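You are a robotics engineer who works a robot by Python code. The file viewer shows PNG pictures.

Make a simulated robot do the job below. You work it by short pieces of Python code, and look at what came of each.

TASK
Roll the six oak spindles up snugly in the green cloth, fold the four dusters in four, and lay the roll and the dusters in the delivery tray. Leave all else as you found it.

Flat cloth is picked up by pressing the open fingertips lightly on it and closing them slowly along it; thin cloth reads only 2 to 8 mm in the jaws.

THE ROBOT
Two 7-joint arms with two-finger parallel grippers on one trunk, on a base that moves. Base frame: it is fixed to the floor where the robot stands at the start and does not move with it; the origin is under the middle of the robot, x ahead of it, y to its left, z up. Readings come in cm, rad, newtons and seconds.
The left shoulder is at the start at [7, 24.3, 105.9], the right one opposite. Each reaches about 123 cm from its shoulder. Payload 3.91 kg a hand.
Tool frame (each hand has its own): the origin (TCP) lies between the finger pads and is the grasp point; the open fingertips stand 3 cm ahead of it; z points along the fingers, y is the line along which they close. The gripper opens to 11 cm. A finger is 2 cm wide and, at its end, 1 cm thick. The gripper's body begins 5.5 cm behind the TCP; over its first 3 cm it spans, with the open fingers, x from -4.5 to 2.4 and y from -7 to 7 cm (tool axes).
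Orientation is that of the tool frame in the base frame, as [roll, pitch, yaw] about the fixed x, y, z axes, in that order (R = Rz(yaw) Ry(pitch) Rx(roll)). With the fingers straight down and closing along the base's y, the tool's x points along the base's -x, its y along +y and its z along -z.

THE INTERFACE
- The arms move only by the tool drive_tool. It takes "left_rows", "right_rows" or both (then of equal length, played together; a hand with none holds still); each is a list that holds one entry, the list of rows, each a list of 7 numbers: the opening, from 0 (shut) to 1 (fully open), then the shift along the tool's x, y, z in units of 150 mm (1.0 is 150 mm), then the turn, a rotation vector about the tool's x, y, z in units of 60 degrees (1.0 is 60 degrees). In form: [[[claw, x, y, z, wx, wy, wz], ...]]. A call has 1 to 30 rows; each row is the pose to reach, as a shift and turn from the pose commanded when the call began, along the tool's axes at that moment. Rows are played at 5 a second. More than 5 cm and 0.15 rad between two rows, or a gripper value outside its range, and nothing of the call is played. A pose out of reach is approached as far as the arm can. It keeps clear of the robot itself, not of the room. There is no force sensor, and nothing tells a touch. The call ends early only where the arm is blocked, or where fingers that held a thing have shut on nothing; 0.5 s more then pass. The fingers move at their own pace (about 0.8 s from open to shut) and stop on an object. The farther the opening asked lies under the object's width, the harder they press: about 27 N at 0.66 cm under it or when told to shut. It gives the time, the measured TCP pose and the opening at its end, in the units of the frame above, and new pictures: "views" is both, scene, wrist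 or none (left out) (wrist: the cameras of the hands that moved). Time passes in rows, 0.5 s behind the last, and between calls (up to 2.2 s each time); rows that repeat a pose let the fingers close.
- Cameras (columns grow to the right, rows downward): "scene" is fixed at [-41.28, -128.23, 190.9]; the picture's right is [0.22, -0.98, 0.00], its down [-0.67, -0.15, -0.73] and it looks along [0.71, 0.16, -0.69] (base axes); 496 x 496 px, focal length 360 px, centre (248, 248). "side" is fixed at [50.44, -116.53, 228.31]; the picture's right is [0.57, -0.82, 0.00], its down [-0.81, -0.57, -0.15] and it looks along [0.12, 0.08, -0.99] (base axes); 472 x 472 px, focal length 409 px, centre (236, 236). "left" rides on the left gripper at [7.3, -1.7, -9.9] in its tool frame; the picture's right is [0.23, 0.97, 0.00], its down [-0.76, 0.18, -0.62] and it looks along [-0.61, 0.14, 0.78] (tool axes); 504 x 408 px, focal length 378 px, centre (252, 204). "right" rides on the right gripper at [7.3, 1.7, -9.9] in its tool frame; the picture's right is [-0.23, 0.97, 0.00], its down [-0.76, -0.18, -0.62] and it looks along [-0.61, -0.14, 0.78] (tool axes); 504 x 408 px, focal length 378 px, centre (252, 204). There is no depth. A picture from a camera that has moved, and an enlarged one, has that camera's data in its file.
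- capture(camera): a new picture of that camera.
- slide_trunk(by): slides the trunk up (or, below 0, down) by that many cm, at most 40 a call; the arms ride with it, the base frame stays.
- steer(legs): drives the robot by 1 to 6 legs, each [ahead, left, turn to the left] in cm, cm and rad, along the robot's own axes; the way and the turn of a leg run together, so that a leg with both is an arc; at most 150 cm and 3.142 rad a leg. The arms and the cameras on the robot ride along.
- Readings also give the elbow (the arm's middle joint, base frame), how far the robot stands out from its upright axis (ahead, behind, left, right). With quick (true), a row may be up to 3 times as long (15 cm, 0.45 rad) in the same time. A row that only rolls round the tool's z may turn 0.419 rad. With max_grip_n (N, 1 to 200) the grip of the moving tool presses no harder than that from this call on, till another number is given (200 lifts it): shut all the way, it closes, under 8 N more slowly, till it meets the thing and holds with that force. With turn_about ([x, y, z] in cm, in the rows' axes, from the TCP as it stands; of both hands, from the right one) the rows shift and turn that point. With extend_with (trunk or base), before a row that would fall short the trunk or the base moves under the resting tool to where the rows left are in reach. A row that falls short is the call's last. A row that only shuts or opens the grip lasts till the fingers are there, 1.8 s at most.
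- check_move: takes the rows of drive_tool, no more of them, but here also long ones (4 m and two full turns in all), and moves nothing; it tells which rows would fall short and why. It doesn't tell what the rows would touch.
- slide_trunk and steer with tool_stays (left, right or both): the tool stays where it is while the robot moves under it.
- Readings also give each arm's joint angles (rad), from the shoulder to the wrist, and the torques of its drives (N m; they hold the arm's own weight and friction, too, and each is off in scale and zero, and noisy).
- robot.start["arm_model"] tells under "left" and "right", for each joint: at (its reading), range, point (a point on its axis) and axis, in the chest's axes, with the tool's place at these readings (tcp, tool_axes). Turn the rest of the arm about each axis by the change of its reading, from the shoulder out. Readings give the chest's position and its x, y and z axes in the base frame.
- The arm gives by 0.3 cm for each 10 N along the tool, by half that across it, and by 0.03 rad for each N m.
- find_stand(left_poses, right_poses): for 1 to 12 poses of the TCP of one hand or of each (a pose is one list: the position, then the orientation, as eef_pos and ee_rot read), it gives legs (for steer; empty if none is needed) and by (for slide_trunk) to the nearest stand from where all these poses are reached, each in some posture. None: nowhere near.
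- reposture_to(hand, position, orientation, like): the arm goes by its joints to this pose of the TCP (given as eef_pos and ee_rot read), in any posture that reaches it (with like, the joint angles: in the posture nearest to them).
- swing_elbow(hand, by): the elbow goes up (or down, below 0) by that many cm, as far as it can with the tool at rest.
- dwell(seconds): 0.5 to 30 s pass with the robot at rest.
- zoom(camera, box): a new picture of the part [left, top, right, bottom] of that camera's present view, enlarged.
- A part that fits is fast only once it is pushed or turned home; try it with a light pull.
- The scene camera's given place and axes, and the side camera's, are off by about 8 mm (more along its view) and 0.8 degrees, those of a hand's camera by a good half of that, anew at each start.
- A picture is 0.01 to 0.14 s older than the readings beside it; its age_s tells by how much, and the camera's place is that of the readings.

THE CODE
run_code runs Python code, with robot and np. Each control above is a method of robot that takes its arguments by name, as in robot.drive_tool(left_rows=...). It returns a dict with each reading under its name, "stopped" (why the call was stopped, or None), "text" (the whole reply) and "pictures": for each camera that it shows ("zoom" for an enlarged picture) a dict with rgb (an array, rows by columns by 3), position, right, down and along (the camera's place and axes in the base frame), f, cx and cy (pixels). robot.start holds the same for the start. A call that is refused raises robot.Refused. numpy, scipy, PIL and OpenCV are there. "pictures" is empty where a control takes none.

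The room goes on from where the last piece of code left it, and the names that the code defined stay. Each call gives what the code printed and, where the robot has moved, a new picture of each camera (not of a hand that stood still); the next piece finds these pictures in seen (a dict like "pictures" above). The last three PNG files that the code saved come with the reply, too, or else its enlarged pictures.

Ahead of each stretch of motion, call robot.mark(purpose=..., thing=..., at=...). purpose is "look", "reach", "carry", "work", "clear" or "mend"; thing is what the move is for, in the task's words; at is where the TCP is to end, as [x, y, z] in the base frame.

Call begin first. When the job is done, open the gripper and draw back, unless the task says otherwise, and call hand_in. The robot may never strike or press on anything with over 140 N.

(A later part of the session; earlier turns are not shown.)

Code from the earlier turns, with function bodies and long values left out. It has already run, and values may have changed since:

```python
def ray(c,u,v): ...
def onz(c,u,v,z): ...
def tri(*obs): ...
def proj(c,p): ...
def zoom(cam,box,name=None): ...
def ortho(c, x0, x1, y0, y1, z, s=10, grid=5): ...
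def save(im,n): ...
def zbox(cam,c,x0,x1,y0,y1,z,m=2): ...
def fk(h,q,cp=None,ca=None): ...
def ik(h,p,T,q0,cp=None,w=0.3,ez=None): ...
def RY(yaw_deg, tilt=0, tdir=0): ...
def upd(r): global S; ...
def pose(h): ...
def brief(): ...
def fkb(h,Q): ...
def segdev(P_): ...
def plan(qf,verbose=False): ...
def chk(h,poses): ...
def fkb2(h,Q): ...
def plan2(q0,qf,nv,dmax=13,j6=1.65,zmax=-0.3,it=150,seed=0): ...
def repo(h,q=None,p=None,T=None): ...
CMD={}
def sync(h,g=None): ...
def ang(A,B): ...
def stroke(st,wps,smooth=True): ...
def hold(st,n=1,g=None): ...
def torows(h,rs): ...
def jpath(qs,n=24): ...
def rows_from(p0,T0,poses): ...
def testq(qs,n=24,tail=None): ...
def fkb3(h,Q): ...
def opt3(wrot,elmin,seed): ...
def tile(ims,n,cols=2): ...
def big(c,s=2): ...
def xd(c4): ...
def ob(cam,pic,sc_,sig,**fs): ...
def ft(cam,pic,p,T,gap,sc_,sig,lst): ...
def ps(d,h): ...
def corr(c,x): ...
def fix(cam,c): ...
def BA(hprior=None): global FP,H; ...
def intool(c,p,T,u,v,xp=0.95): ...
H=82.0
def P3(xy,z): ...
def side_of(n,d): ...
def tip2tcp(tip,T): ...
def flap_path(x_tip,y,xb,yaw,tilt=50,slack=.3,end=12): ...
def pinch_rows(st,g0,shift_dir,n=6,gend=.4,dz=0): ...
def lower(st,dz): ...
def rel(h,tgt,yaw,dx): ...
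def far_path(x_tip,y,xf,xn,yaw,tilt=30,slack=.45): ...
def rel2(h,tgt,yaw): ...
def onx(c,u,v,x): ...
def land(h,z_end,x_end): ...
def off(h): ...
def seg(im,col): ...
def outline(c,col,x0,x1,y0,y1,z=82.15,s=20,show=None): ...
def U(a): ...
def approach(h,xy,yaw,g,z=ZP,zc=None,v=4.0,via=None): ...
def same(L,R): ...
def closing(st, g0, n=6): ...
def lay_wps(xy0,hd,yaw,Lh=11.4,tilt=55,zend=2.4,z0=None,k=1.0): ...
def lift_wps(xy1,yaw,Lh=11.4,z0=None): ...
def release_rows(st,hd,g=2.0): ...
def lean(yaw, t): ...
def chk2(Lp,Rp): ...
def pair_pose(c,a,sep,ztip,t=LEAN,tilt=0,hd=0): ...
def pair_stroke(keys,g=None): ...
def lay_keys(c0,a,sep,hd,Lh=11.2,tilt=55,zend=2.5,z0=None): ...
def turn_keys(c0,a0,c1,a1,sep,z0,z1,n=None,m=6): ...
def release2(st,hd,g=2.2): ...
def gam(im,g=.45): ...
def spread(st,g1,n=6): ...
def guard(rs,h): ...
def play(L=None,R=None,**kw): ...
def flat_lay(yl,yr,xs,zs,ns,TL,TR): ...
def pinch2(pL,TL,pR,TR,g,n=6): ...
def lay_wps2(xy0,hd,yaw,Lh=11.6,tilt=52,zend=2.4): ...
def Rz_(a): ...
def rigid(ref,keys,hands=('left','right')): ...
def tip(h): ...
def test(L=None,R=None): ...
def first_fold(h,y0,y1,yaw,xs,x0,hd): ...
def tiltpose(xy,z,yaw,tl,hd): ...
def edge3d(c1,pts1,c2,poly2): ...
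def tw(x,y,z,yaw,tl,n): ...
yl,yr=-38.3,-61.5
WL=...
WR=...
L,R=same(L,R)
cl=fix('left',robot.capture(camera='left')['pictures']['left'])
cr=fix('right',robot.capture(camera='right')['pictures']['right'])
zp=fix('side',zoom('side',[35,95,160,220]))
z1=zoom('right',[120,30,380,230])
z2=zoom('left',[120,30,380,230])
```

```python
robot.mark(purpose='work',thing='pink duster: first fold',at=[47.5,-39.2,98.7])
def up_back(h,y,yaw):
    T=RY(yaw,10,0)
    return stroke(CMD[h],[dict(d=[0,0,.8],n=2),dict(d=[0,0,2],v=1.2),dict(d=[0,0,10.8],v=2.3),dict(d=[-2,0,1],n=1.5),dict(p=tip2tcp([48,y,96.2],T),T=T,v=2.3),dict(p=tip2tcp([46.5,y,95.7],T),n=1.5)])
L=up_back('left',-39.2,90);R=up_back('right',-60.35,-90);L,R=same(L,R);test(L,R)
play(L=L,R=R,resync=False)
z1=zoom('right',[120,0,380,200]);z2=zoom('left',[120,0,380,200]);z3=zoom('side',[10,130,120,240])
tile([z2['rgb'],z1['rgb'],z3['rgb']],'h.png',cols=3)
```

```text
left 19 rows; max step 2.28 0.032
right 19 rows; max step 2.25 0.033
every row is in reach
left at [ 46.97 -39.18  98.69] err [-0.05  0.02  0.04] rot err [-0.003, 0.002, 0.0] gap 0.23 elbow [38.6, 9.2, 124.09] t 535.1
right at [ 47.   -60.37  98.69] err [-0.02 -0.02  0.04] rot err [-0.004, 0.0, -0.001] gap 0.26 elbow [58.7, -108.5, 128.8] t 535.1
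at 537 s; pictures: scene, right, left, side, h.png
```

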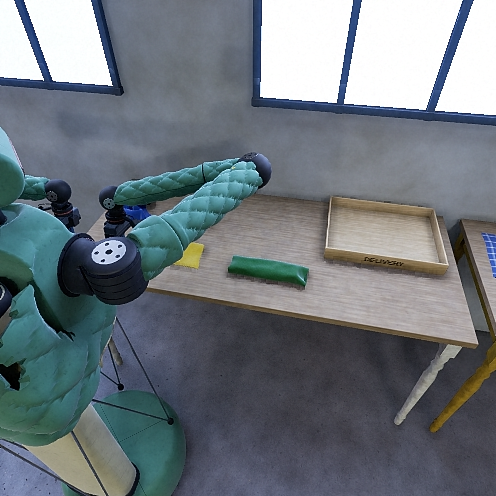

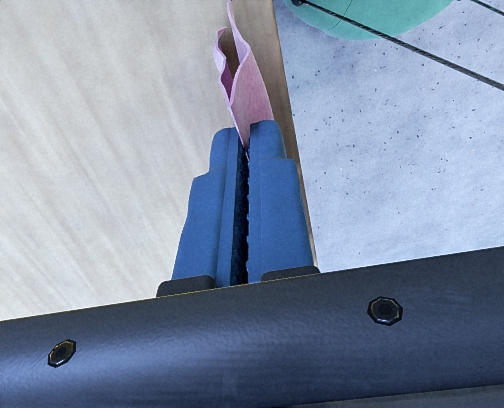

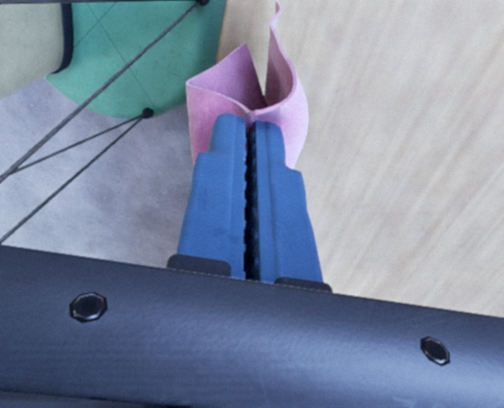

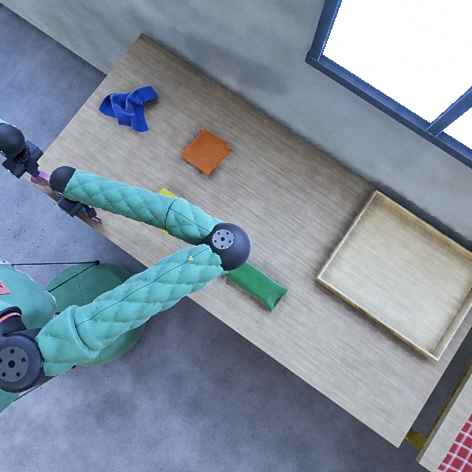

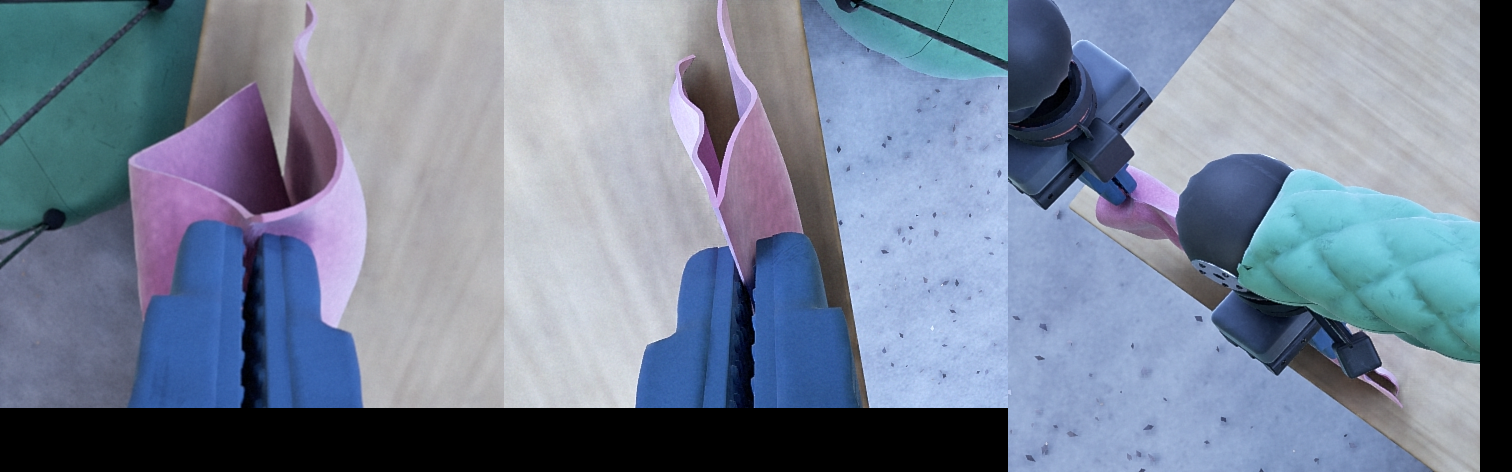

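```python
robot.mark(purpose='work',thing='pink duster: first fold',at=[67.4,-39.2,86.3])
def shallow(y,yaw,x0):
    return [tw(x0+s,y,H+z,yaw,tl,n) for s,z,tl,n in((1.2,12.8,11,1.2),(4.2,11.5,15,1.8),(8.2,9.6,21,2.2),(12.2,6.5,31,2.3),(15.8,3.7,44,2.3),(18.5,2.4,52,2))]
L=stroke(CMD['left'],shallow(-39.2,90,46.5));R=stroke(CMD['right'],shallow(-60.45,-90,46.5));test(L,R)
play(L=L,R=R,resync=False)
zp=fix('side',zoom('side',[45,115,145,215]));z1=zoom('right',[160,0,380,200]);z2=zoom('left',[110,0,330,200])
tile([gam(z2['rgb'],.9),gam(z1['rgb'],.9),ortho(zp,46,74,-67,-31,82.5,17)],'h.png',cols=3)
```

```text
left 14 rows; max step 2.35 0.093
right 14 rows; max step 2.35 0.093
every row is in reach
left at [ 67.33 -39.12  86.17] err [-0.03  0.08 -0.08] rot err [-0.002, 0.0, 0.005] gap 0.2 elbow [51.1, -3.4, 116.6] t 540.3
right at [ 67.33 -60.55  86.17] err [-0.03 -0.1  -0.08] rot err [-0.005, 0.0, -0.002] gap 0.23 elbow [59.9, -102.6, 115.8] t 540.3
at 540 s; pictures: scene, right, left, side, h.png
```

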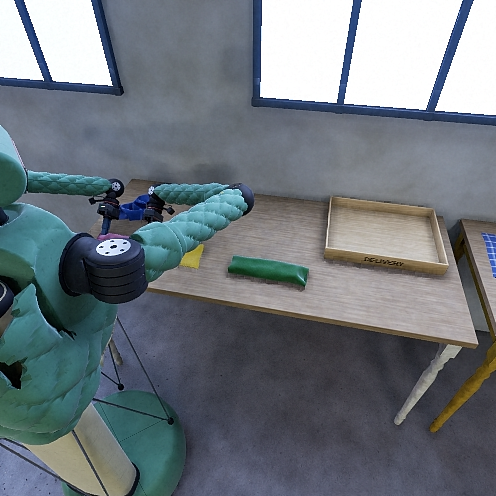

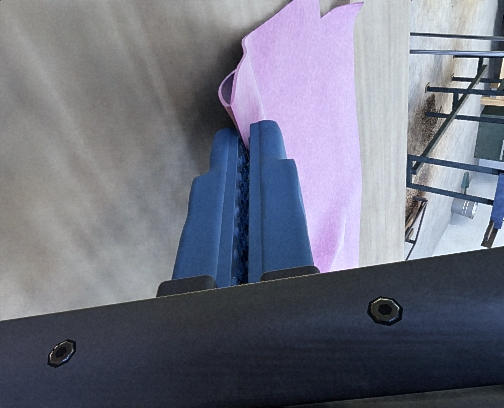

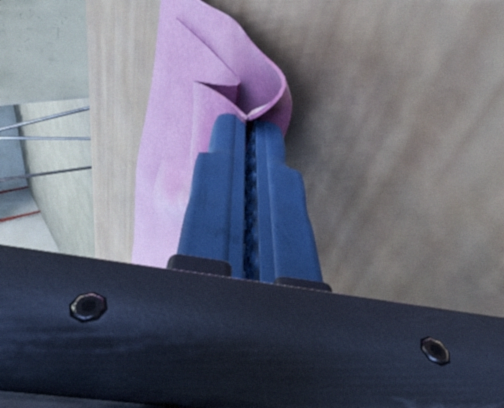

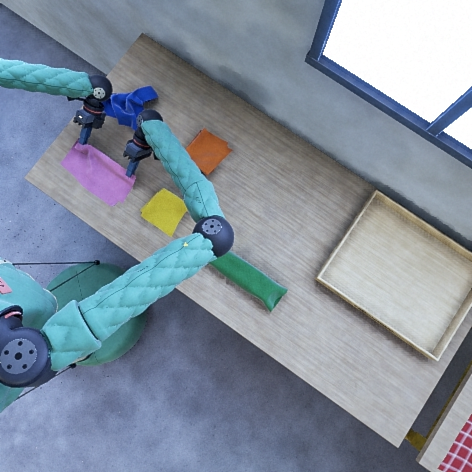

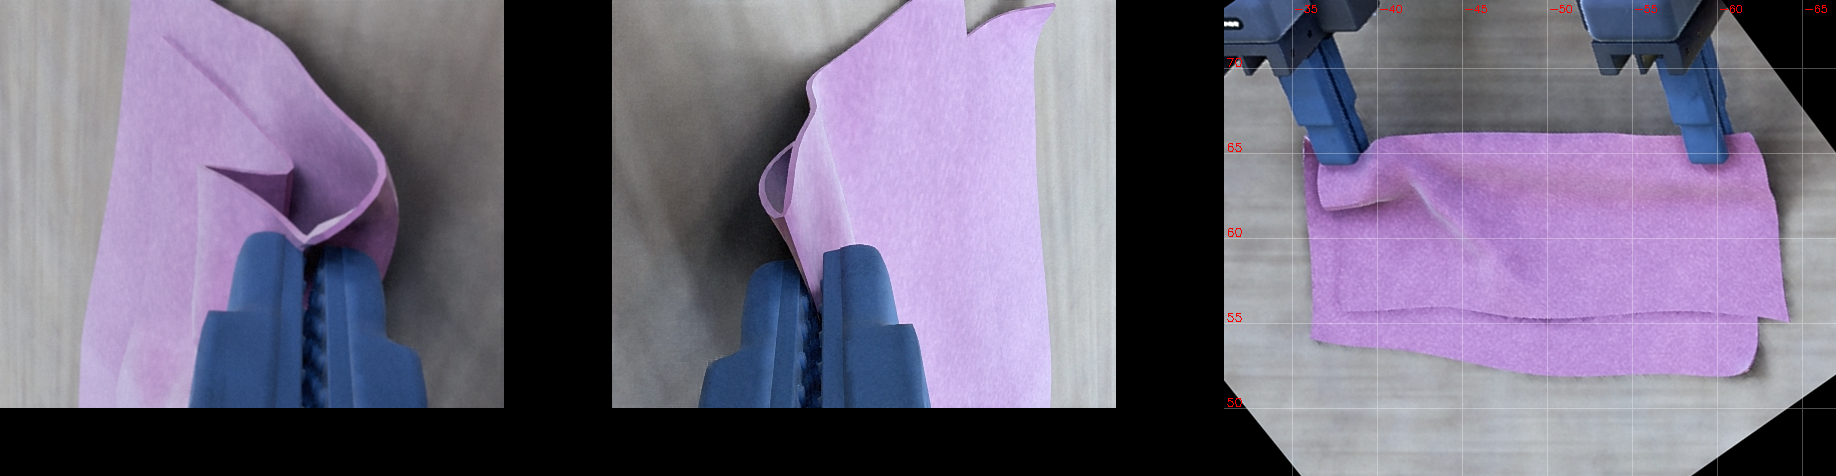

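```python
robot.mark(purpose='work',thing='pink duster: even up its two layers',at=[55.1,-59,87])
u=np.array([1,0,0.])
aL=stroke(CMD['left'],[dict(d=.9*u,g=2.2,n=3)],smooth=False);aR=stroke(CMD['right'],[dict(d=.9*u,g=2.2,n=3)],smooth=False)
TR=RY(-121,1.0,149)
L=aL+stroke(aL[-1],[dict(d=2.8*u+[0,0,1.3],n=2.4),dict(d=[-.5,0,4],n=2),dict(p=[60,-41.3,90.5],T=RY(90,4,0),g=2,n=6.5),dict(p=[58.6,-41.5,87.6],T=RY(90),n=2.5)])
R=aR+stroke(aR[-1],[dict(d=2.8*u+[0,0,1.3],n=2.4),dict(d=[-.5,0,4],n=2),dict(p=[57,-59.2,90.5],T=RY(-117,4,0),g=6.45,n=6.5),dict(p=[55.1,-58.95,87.6],T=TR,n=2.5)])
L,R=same(L,R);test(L,R)
play(L=L,R=R,resync=False)
cl=fix('left',robot.capture(camera='left')['pictures']['left']);cr=fix('right',robot.capture(camera='right')['pictures']['right'])
zp=fix('side',zoom('side',[45,115,145,215]))
tile([ortho(zp,46,72,-68,-32,82.4,20),ortho(cl,46,72,-50,-32,82.3,20),ortho(cr,46,72,-68,-46,82.3,20)],'h.png',cols=3)
```

```text
left 19 rows; max step 1.59 0.123
right 19 rows; max step 2.01 0.141
every row is in reach
left at [ 58.59 -41.45  87.59] err [-0.01  0.05 -0.01] rot err [-0.003, 0.006, 0.002] gap 2.2 elbow [44.0, 4.7, 120.3] t 544.5
right at [ 55.06 -59.    87.6 ] err [-0.04 -0.05  0.  ] rot err [-0.005, 0.005, 0.004] gap 6.47 elbow [60.4, -104.6, 126.5] t 544.5
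at 544 s; pictures: scene, right, left, side
```

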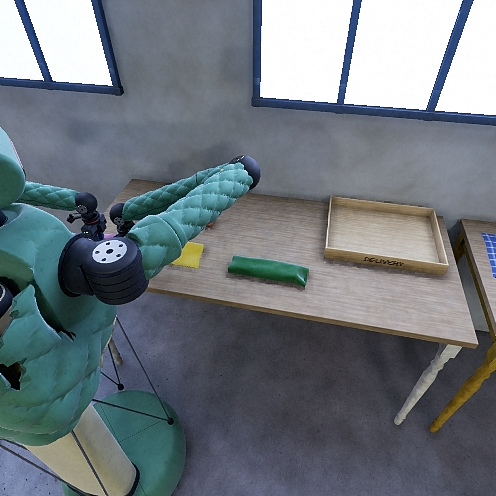

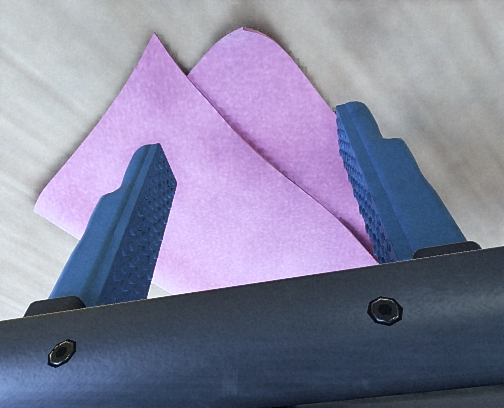

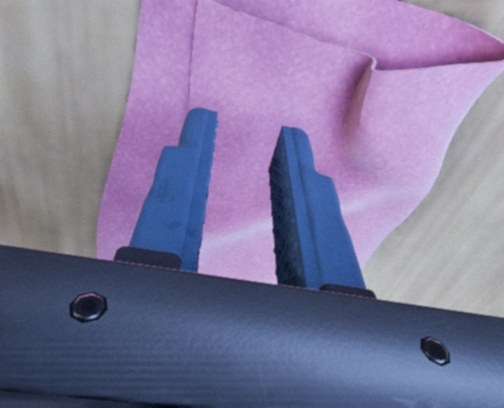

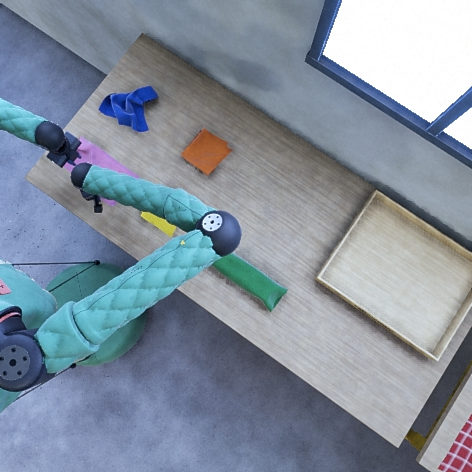

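```python
cl=fix('left',seen['left']);cr=fix('right',seen['right'])
tile([ortho(cl,48,72,-52,-32,82.3,24),ortho(cr,48,72,-68,-48,82.3,24)],'h.png',cols=2)
z=zoom('right',[190,10,310,110],'a.png')
```

```text
at 544 s; pictures: h.png, a.png
```

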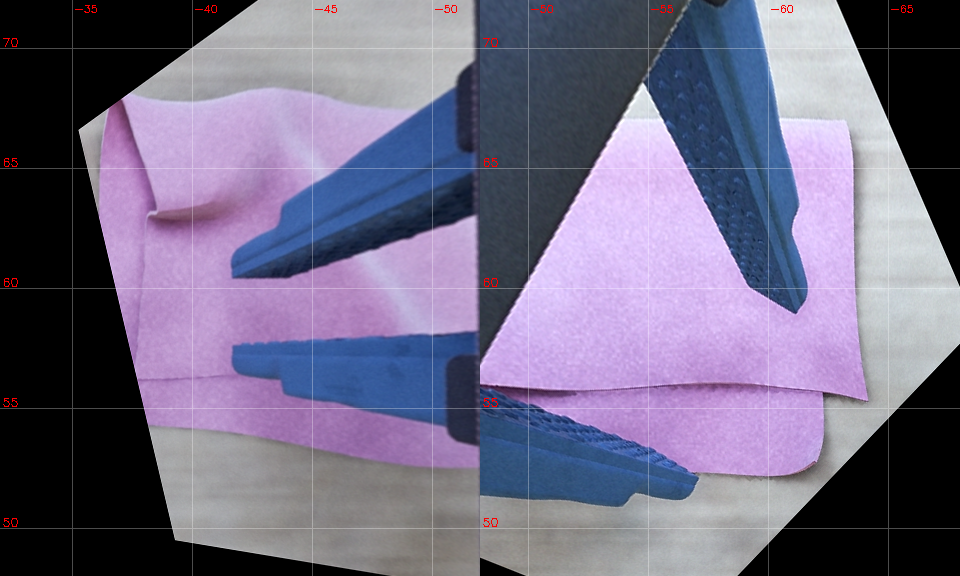

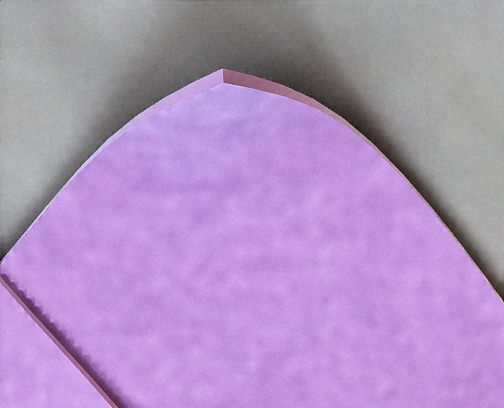

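```python
TR=RY(-121,1.0,149)
L=stroke(CMD['left'],[dict(p=[59.0,-41.5,85.03],v=.8)]);R=stroke(CMD['right'],[dict(p=[55.25,-59.0,84.97],v=.8)]);L,R=same(L,R)
L+=stroke(L[-1],[dict(d=[-2.0,1.4,0],n=7)],smooth=False)
R+=stroke(R[-1],[dict(d=np.r_[1.6*U(149),0],g=3.25,n=7)],smooth=False)
L+=hold(L[-1],1);R+=hold(R[-1],1)
L+=stroke(L[-1],[dict(d=[0,0,3],n=2.5)]);R+=stroke(R[-1],[dict(d=[0,0,3],n=2.5)])
test(L,R);play(L=L,R=R,resync=False)
cl=fix('left',robot.capture(camera='left')['pictures']['left']);cr=fix('right',robot.capture(camera='right')['pictures']['right'])
tile([ortho(cl,48,72,-52,-32,82.3,24),ortho(cr,48,72,-68,-48,82.3,24)],'h.png',cols=2)
zoom('side',[45,115,145,215],'a.png');
```

```text
left 19 rows; max step 1.0 0.0
right 19 rows; max step 1.0 0.0
every row is in reach
left at [ 57.01 -40.03  88.  ] err [ 0.01  0.07 -0.03] rot err [-0.005, 0.007, 0.0] gap 1.88 elbow [42.3, 6.2, 120.5] t 548.6
right at [ 53.84 -58.28  87.98] err [-0.04 -0.1   0.01] rot err [0.0, 0.004, -0.002] gap 3.1 elbow [60.6, -104.1, 126.2] t 548.6
at 549 s; pictures: scene, right, left, side, h.png, a.png
```

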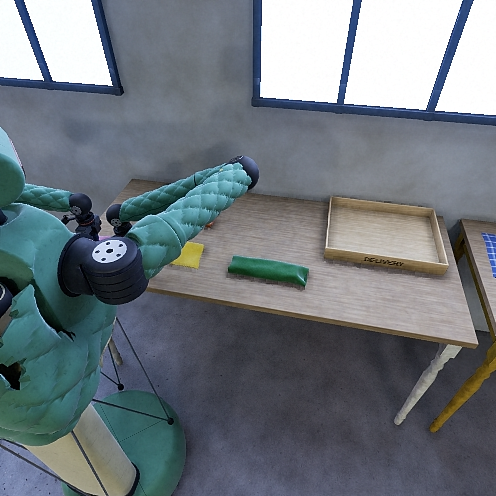

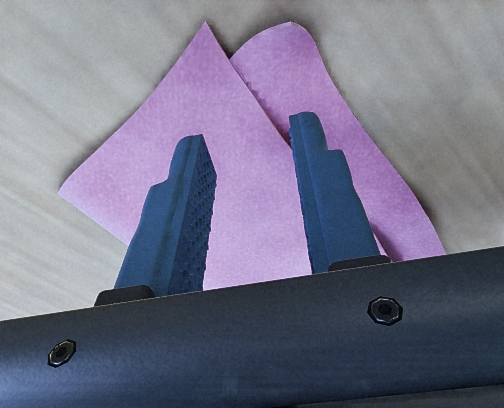

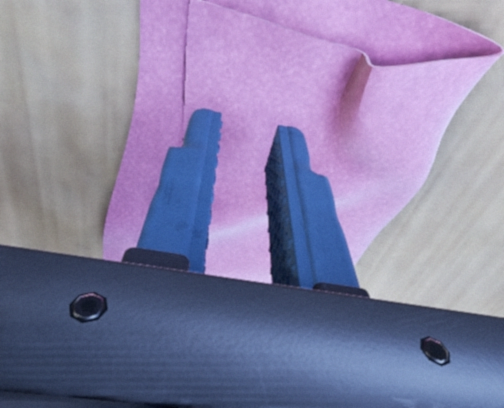

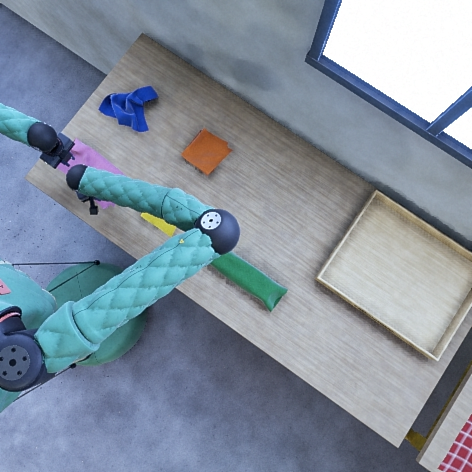

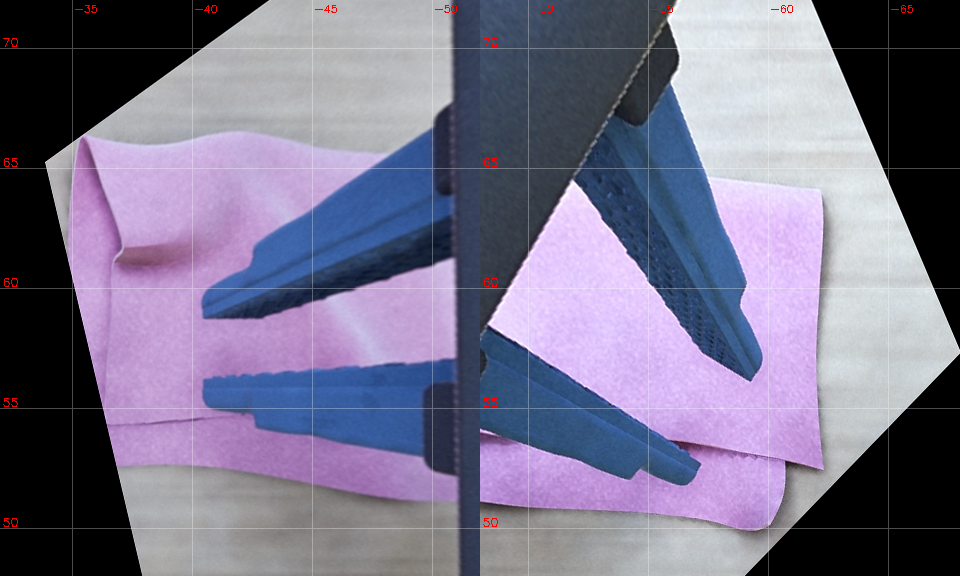

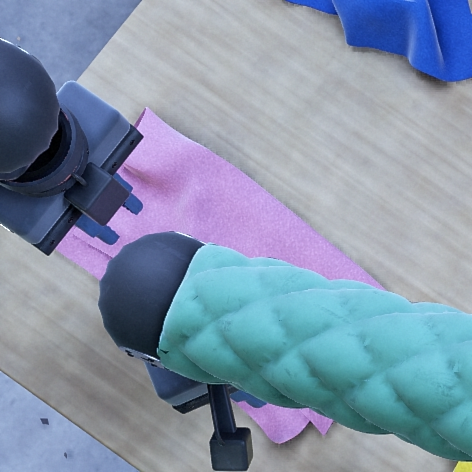

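```python
robot.mark(purpose='work',thing='pink duster: even up its two layers',at=[54.7,-57,85.05])
L=stroke(CMD['left'],[dict(p=[52.3,-44.3,86.6],g=0,n=4),dict(p=[52.0,-44.6,84.85],n=3)])
R=stroke(CMD['right'],[dict(p=[56.6,-58,86.6],T=RY(-90),g=2.0,n=4.5),dict(p=[56.8,-58,85.03],n=2.5)])
L,R=same(L,R)
R+=stroke(R[-1],[dict(d=[-2.1,1.0,0],n=6)],smooth=False)+[];R+=hold(R[-1],1)
L,R=same(L,R)
R+=stroke(R[-1],[dict(d=[0,0,2.6],n=2)]);L+=stroke(L[-1],[dict(d=[0,0,2.6],n=2)])
test(L,R);play(L=L,R=R,resync=False)
cl=fix('left',robot.capture(camera='left')['pictures']['left']);cr=fix('right',robot.capture(camera='right')['pictures']['right'])
tile([ortho(cl,48,72,-52,-32,82.3,24),ortho(cr,48,72,-68,-48,82.3,24)],'h.png',cols=2)
zoom('side',[45,115,145,215],'a.png');
```

```text
left 20 rows; max step 1.62 0.0
right 20 rows; max step 0.97 0.12
every row is in reach
left at [ 52.01 -44.61  87.46] err [ 0.01 -0.01  0.01] rot err [-0.007, 0.004, 0.001] gap 0.0 elbow [44.9, 3.6, 118.6] t 553.0
right at [ 54.62 -57.07  87.61] err [-0.08 -0.07 -0.02] rot err [-0.005, 0.004, -0.003] gap 2.0 elbow [61.3, -102.1, 127.9] t 553.0
at 553 s; pictures: scene, right, left, side, h.png, a.png
```

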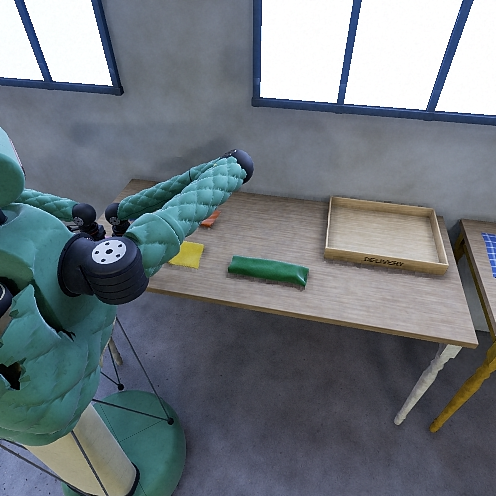

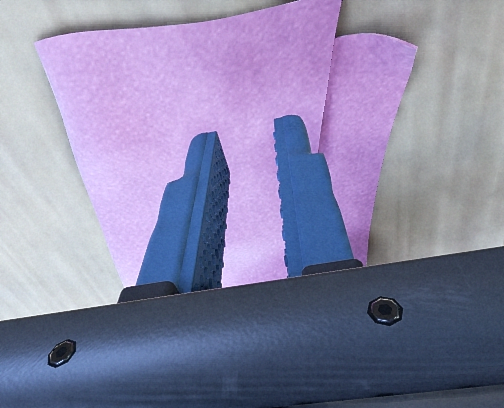

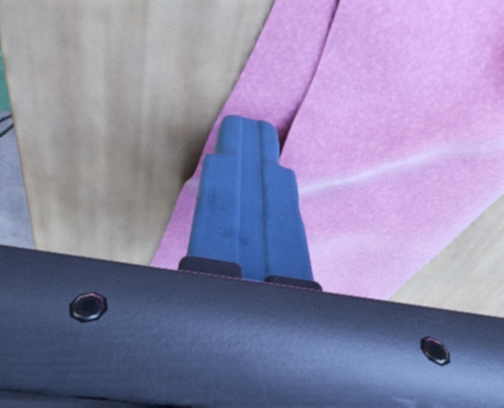

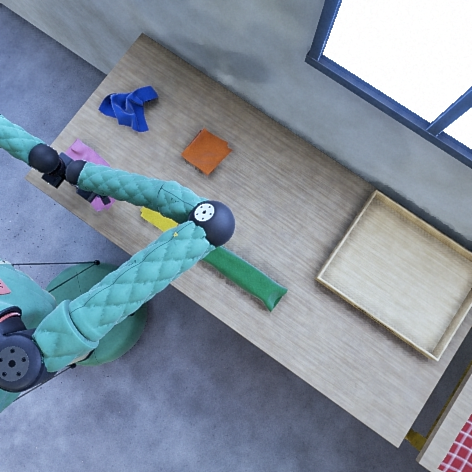

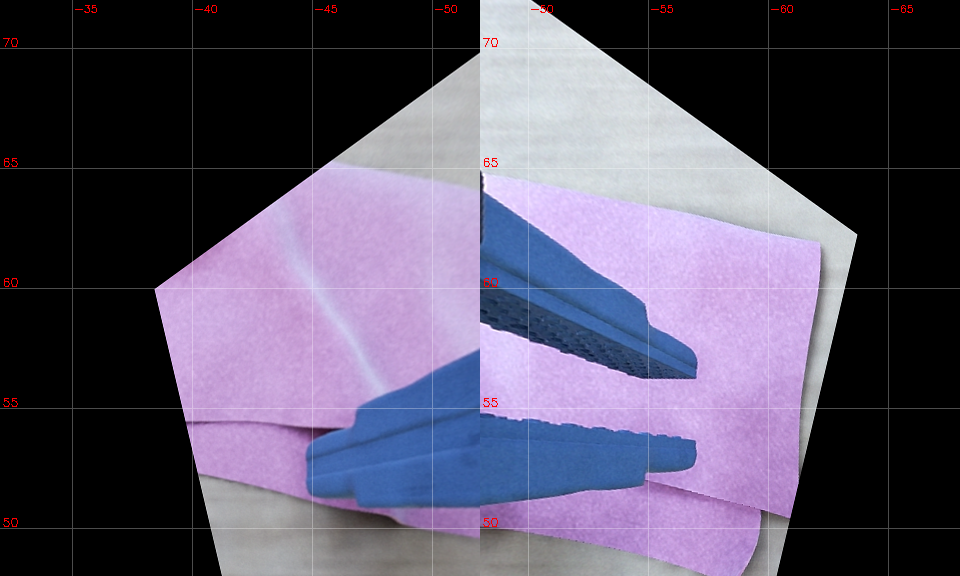

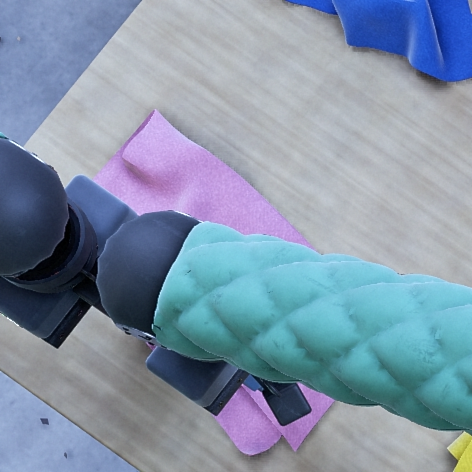

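```python
robot.mark(purpose='mend',thing='pink duster: redo the first fold',at=[53.1,-38.3,87.3])
L=stroke(CMD['left'],[dict(p=[52.8,-39.5,88.3],T=RY(115),g=2,n=4),dict(p=[53.0,-38.3,87.8],T=RY(177),g=3.6,n=8)])
R=stroke(CMD['right'],[dict(p=[52.5,-59,88.3],T=RY(-120),g=3,n=4),dict(p=[49.6,-56.2,87.8],T=RY(-191),g=3.6,n=8.5)])
L,R=same(L,R);test(L,R);play(L=L,R=R,resync=False)
cl=fix('left',robot.capture(camera='left')['pictures']['left']);cr=fix('right',robot.capture(camera='right')['pictures']['right'])
tile([ortho(cl,46,62,-47,-31,82.2,30,grid=1),ortho(cr,43,59,-64,-48,82.2,30,grid=1)],'h.png',cols=2)
```

```text
left 15 rows; max step 1.31 0.135
right 15 rows; max step 0.73 0.14
every row is in reach
left at [ 53.   -38.3   87.78] err [ 0.    0.   -0.02] rot err [-0.005, 0.005, 0.006] gap 3.6 elbow [38.0, 8.6, 117.1] t 556.2
right at [ 49.52 -56.28  87.85] err [-0.08 -0.08  0.05] rot err [-0.006, -0.001, 0.001] gap 3.6 elbow [60.3, -103.5, 119.6] t 556.2
at 556 s; pictures: scene, right, left, side, h.png
```

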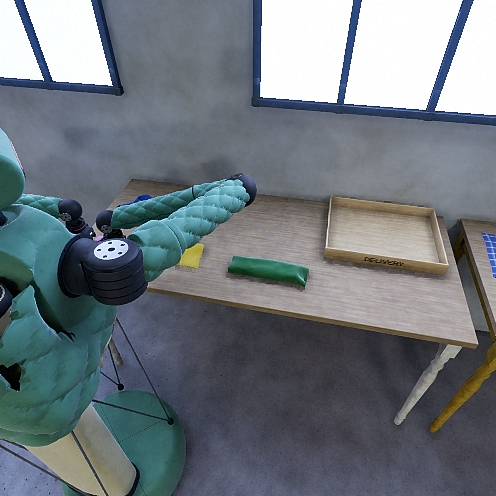

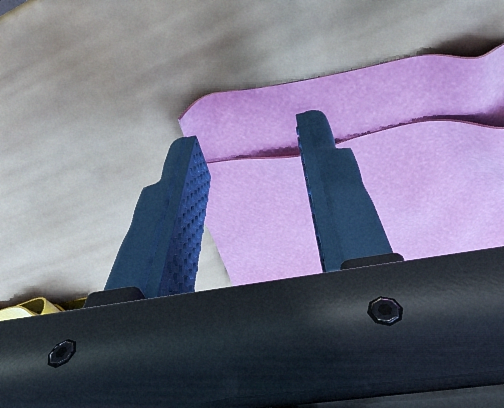

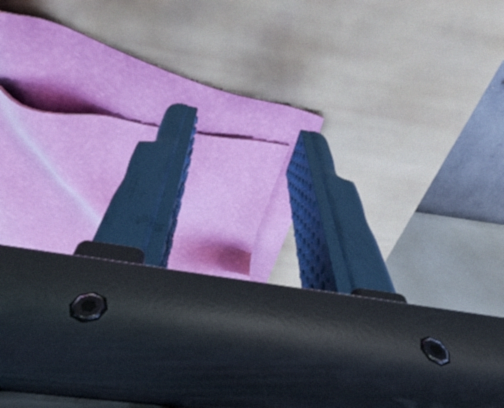

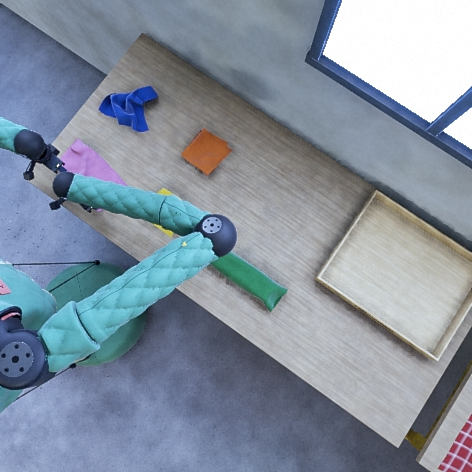

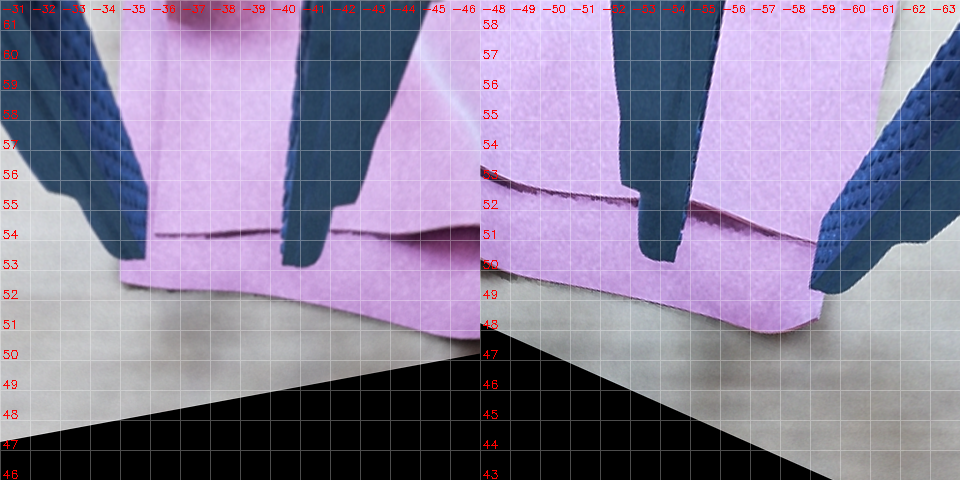

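```python
robot.mark(purpose='mend',thing='pink duster: redo the first fold',at=[74,-40.5,113])
TL=RY(178);TR=RY(-194)
pinch2([52.95,-37.45,84.87],TL,[49.3,-56.75,84.87],TR,3.4)
def pw(xl,yl,xr,yr,z,f,n):
    a=RY(178+2*f,4*min(1,3*f),90);b=RY(-194+14*f,4*min(1,3*f),-90)
    return dict(p=tip2tcp([xl,yl,z],a),T=a,n=n),dict(p=tip2tcp([xr,yr,z],b),T=b,n=n)
W=[pw(52.95,-37.45,49.3,-56.75,82.7,0,2),pw(53.3,-38.8,50.2,-55.6,86,.15,2.5),pw(56,-39.6,54.2,-56.4,97,.5,4),pw(61,-40.5,60.6,-57.5,110,.9,4.5),pw(66,-41,66,-58,112.5,1,2.5),pw(74.5,-41,74.5,-58,111.5,1,4)]
print([round(float(np.linalg.norm(a['p']-b['p'])),1) for a,b in W])
```

```text
left at [ 52.85 -37.48  85.17] err [-0.1  -0.03  0.3 ] rot err [-0.007, -0.002, -0.002] gap 0.0 elbow [37.1, 8.8, 116.1] t 564.6
right at [ 49.24 -56.82  85.15] err [-0.06 -0.07  0.28] rot err [-0.001, 0.002, 0.004] gap 0.52 elbow [59.8, -103.9, 117.8] t 564.6
[19.6, 17.3, 17.3, 17.4, 17.4, 17.4]
at 565 s; pictures: scene, right, left, side
```

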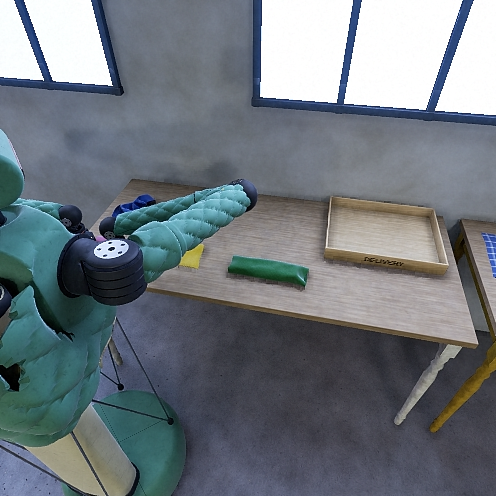

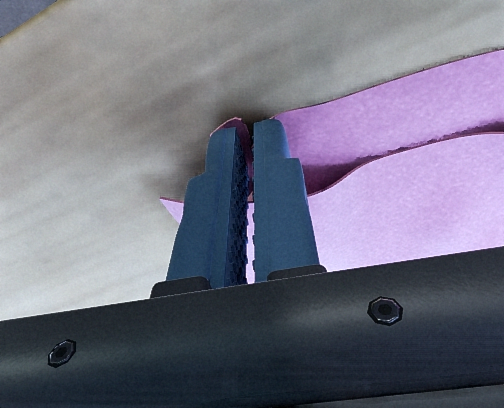

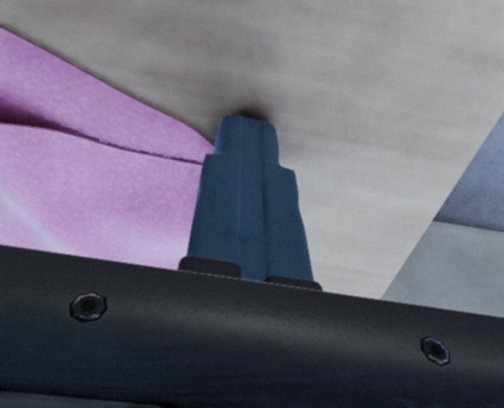

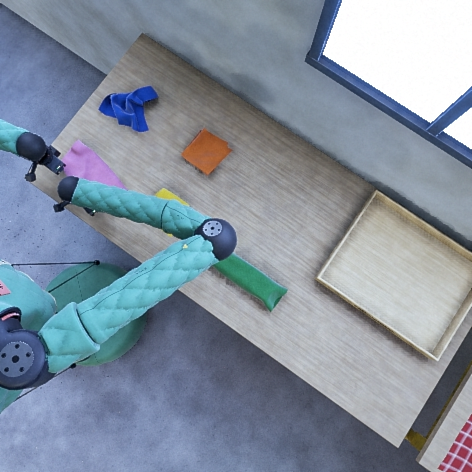

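```python
zp=fix('side',zoom('side',[45,130,105,190]));z2=zoom('left',[120,90,320,250]);z1=zoom('right',[150,80,350,240])
tile([ortho(zp,47,67,-50,-30,82.3,22,grid=1),z2['rgb'],z1['rgb']],'h.png',cols=3)
```

```text
at 565 s; pictures: h.png
```

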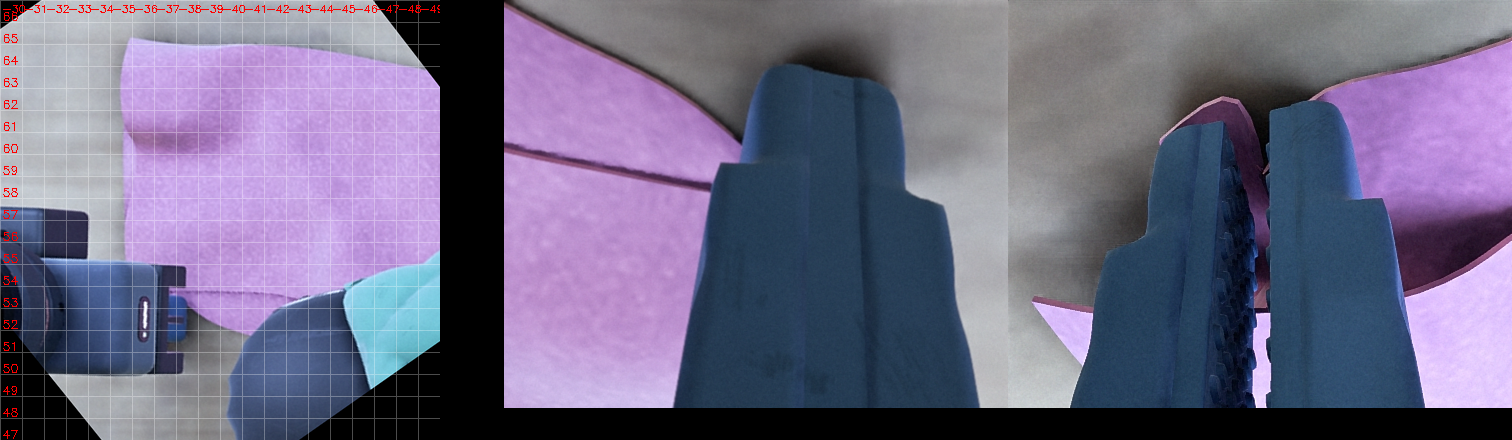

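```python
robot.mark(purpose='mend',thing='pink duster: hang it by one corner',at=[62,-56,126])
L=stroke(CMD['left'],[dict(d=[0,0,1.5],n=1.5),dict(d=[0,3,4],n=2),dict(p=[58,-30,99],T=lean(130,35),g=2,n=8),dict(p=[62,-33,106],T=lean(90,75),g=2.2,n=8)])
R=hold(CMD['right'],3)+stroke(CMD['right'],[dict(d=[0,0,.8],n=2),dict(d=[0,0,2.5],v=1.3),dict(p=[54,-56.5,100],v=3),dict(p=[61,-56,122],v=3.4),dict(p=[62,-56,126],v=2)])
L,R=same(L,R);test(L,R)
play(L=L,R=R,resync=False)
za=fix('side',zoom('side',[50,115,150,215]));zb=fix('scene',zoom('scene',[70,150,180,260]));zd=fix('left',zoom('left',[100,0,400,280]))
tile([za['rgb'],zb['rgb'],zd['rgb']],'h.png')
```

```text
left 23 rows; max step 2.09 0.125
right 23 rows; max step 3.21 0.0
every row is in reach
left at [ 62.07 -32.94 105.94] err [ 0.07  0.06 -0.06] rot err [-0.0, 0.003, 0.002] gap 2.0 elbow [22.8, 15.8, 121.3] t 569.5
right at [ 62.04 -55.96 126.01] err [0.04 0.04 0.01] rot err [-0.005, 0.003, 0.004] gap 0.17 elbow [57.7, -106.1, 141.4] t 569.5
at 571 s; pictures: scene, right, left, side, h.png
```

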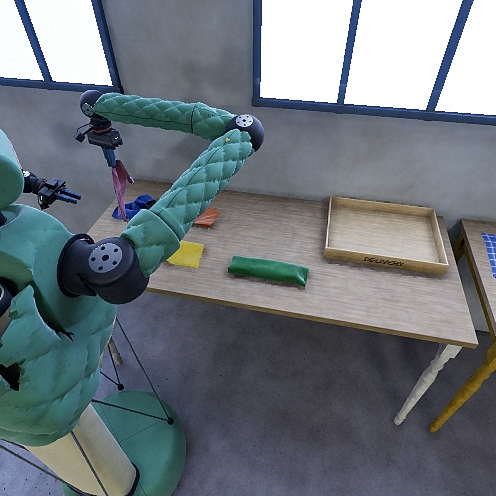

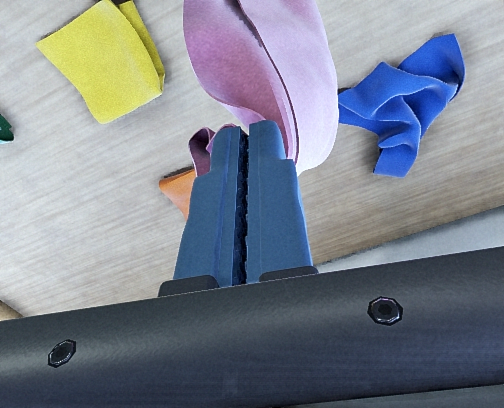

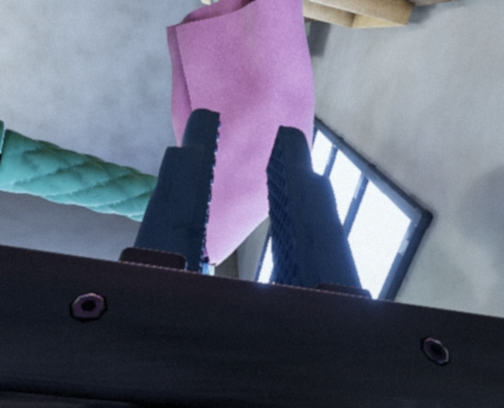

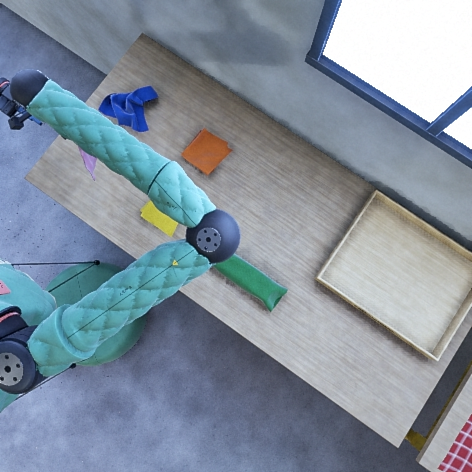

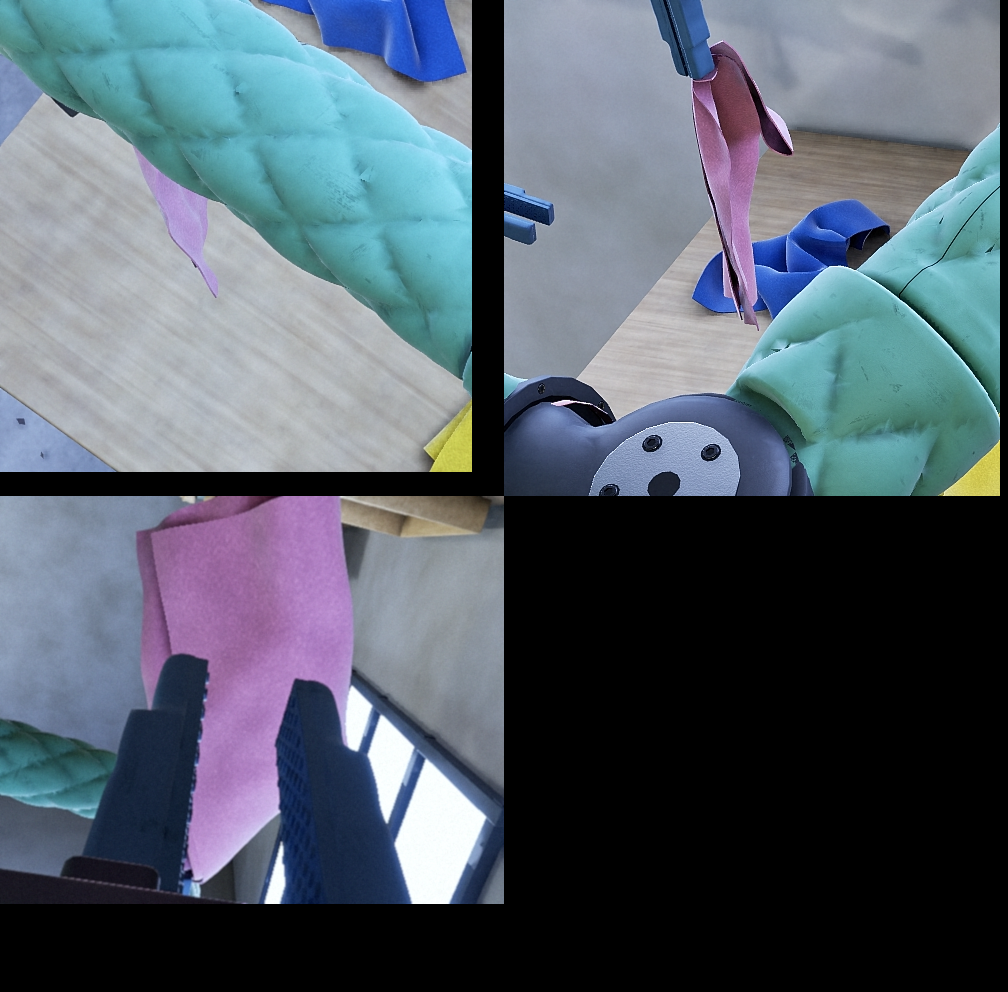

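```python
z1=fix('scene',zoom('scene',[100,152,145,197]));z2=fix('scene',zoom('scene',[105,195,140,230]));z3=fix('right',zoom('right',[160,0,360,200]));z4=fix('left',zoom('left',[150,0,270,110]))
tile([gam(z1['rgb'],.7),gam(z2['rgb'],.7),gam(z3['rgb'],.8),gam(z4['rgb'],.8)],'h.png')
```

```text
at 571 s; pictures: h.png
```

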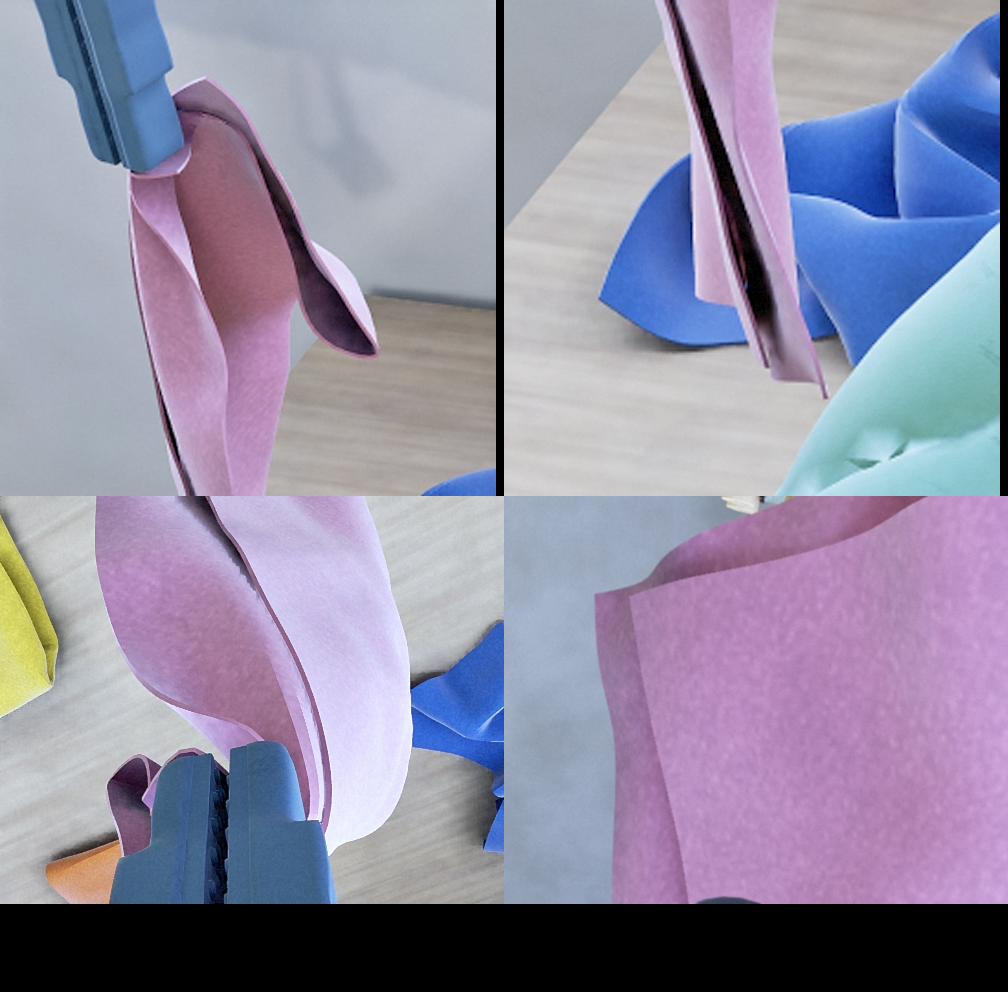

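```python
tp=tip('right');W=[]
for f in(.25,.5,.75,1):
    yaw=-194-51*f;T=RY(yaw,78*f,yaw+180);W.append(dict(p=tip2tcp(tp+[0,0,2*f],T),T=T,n=3.2))
R=stroke(CMD['right'],W);test(None,R)
play(R=R,resync=False)
za=fix('side',zoom('side',[40,105,150,215]));zb=fix('scene',zoom('scene',[70,150,180,260]));zd=fix('left',zoom('left',[100,0,400,280]))
tile([za['rgb'],zb['rgb'],zd['rgb']],'h.png')
```

```text
right 15 rows; max step 0.32 0.125
every row is in reach
right at [ 63.32 -58.67 125.52] err [ 0.08 -0.01 -0.1 ] rot err [-0.004, 0.005, -0.001] gap 0.17 elbow [50.2, -119.9, 117.6] t 574.6
at 576 s; pictures: scene, right, side, h.png
```

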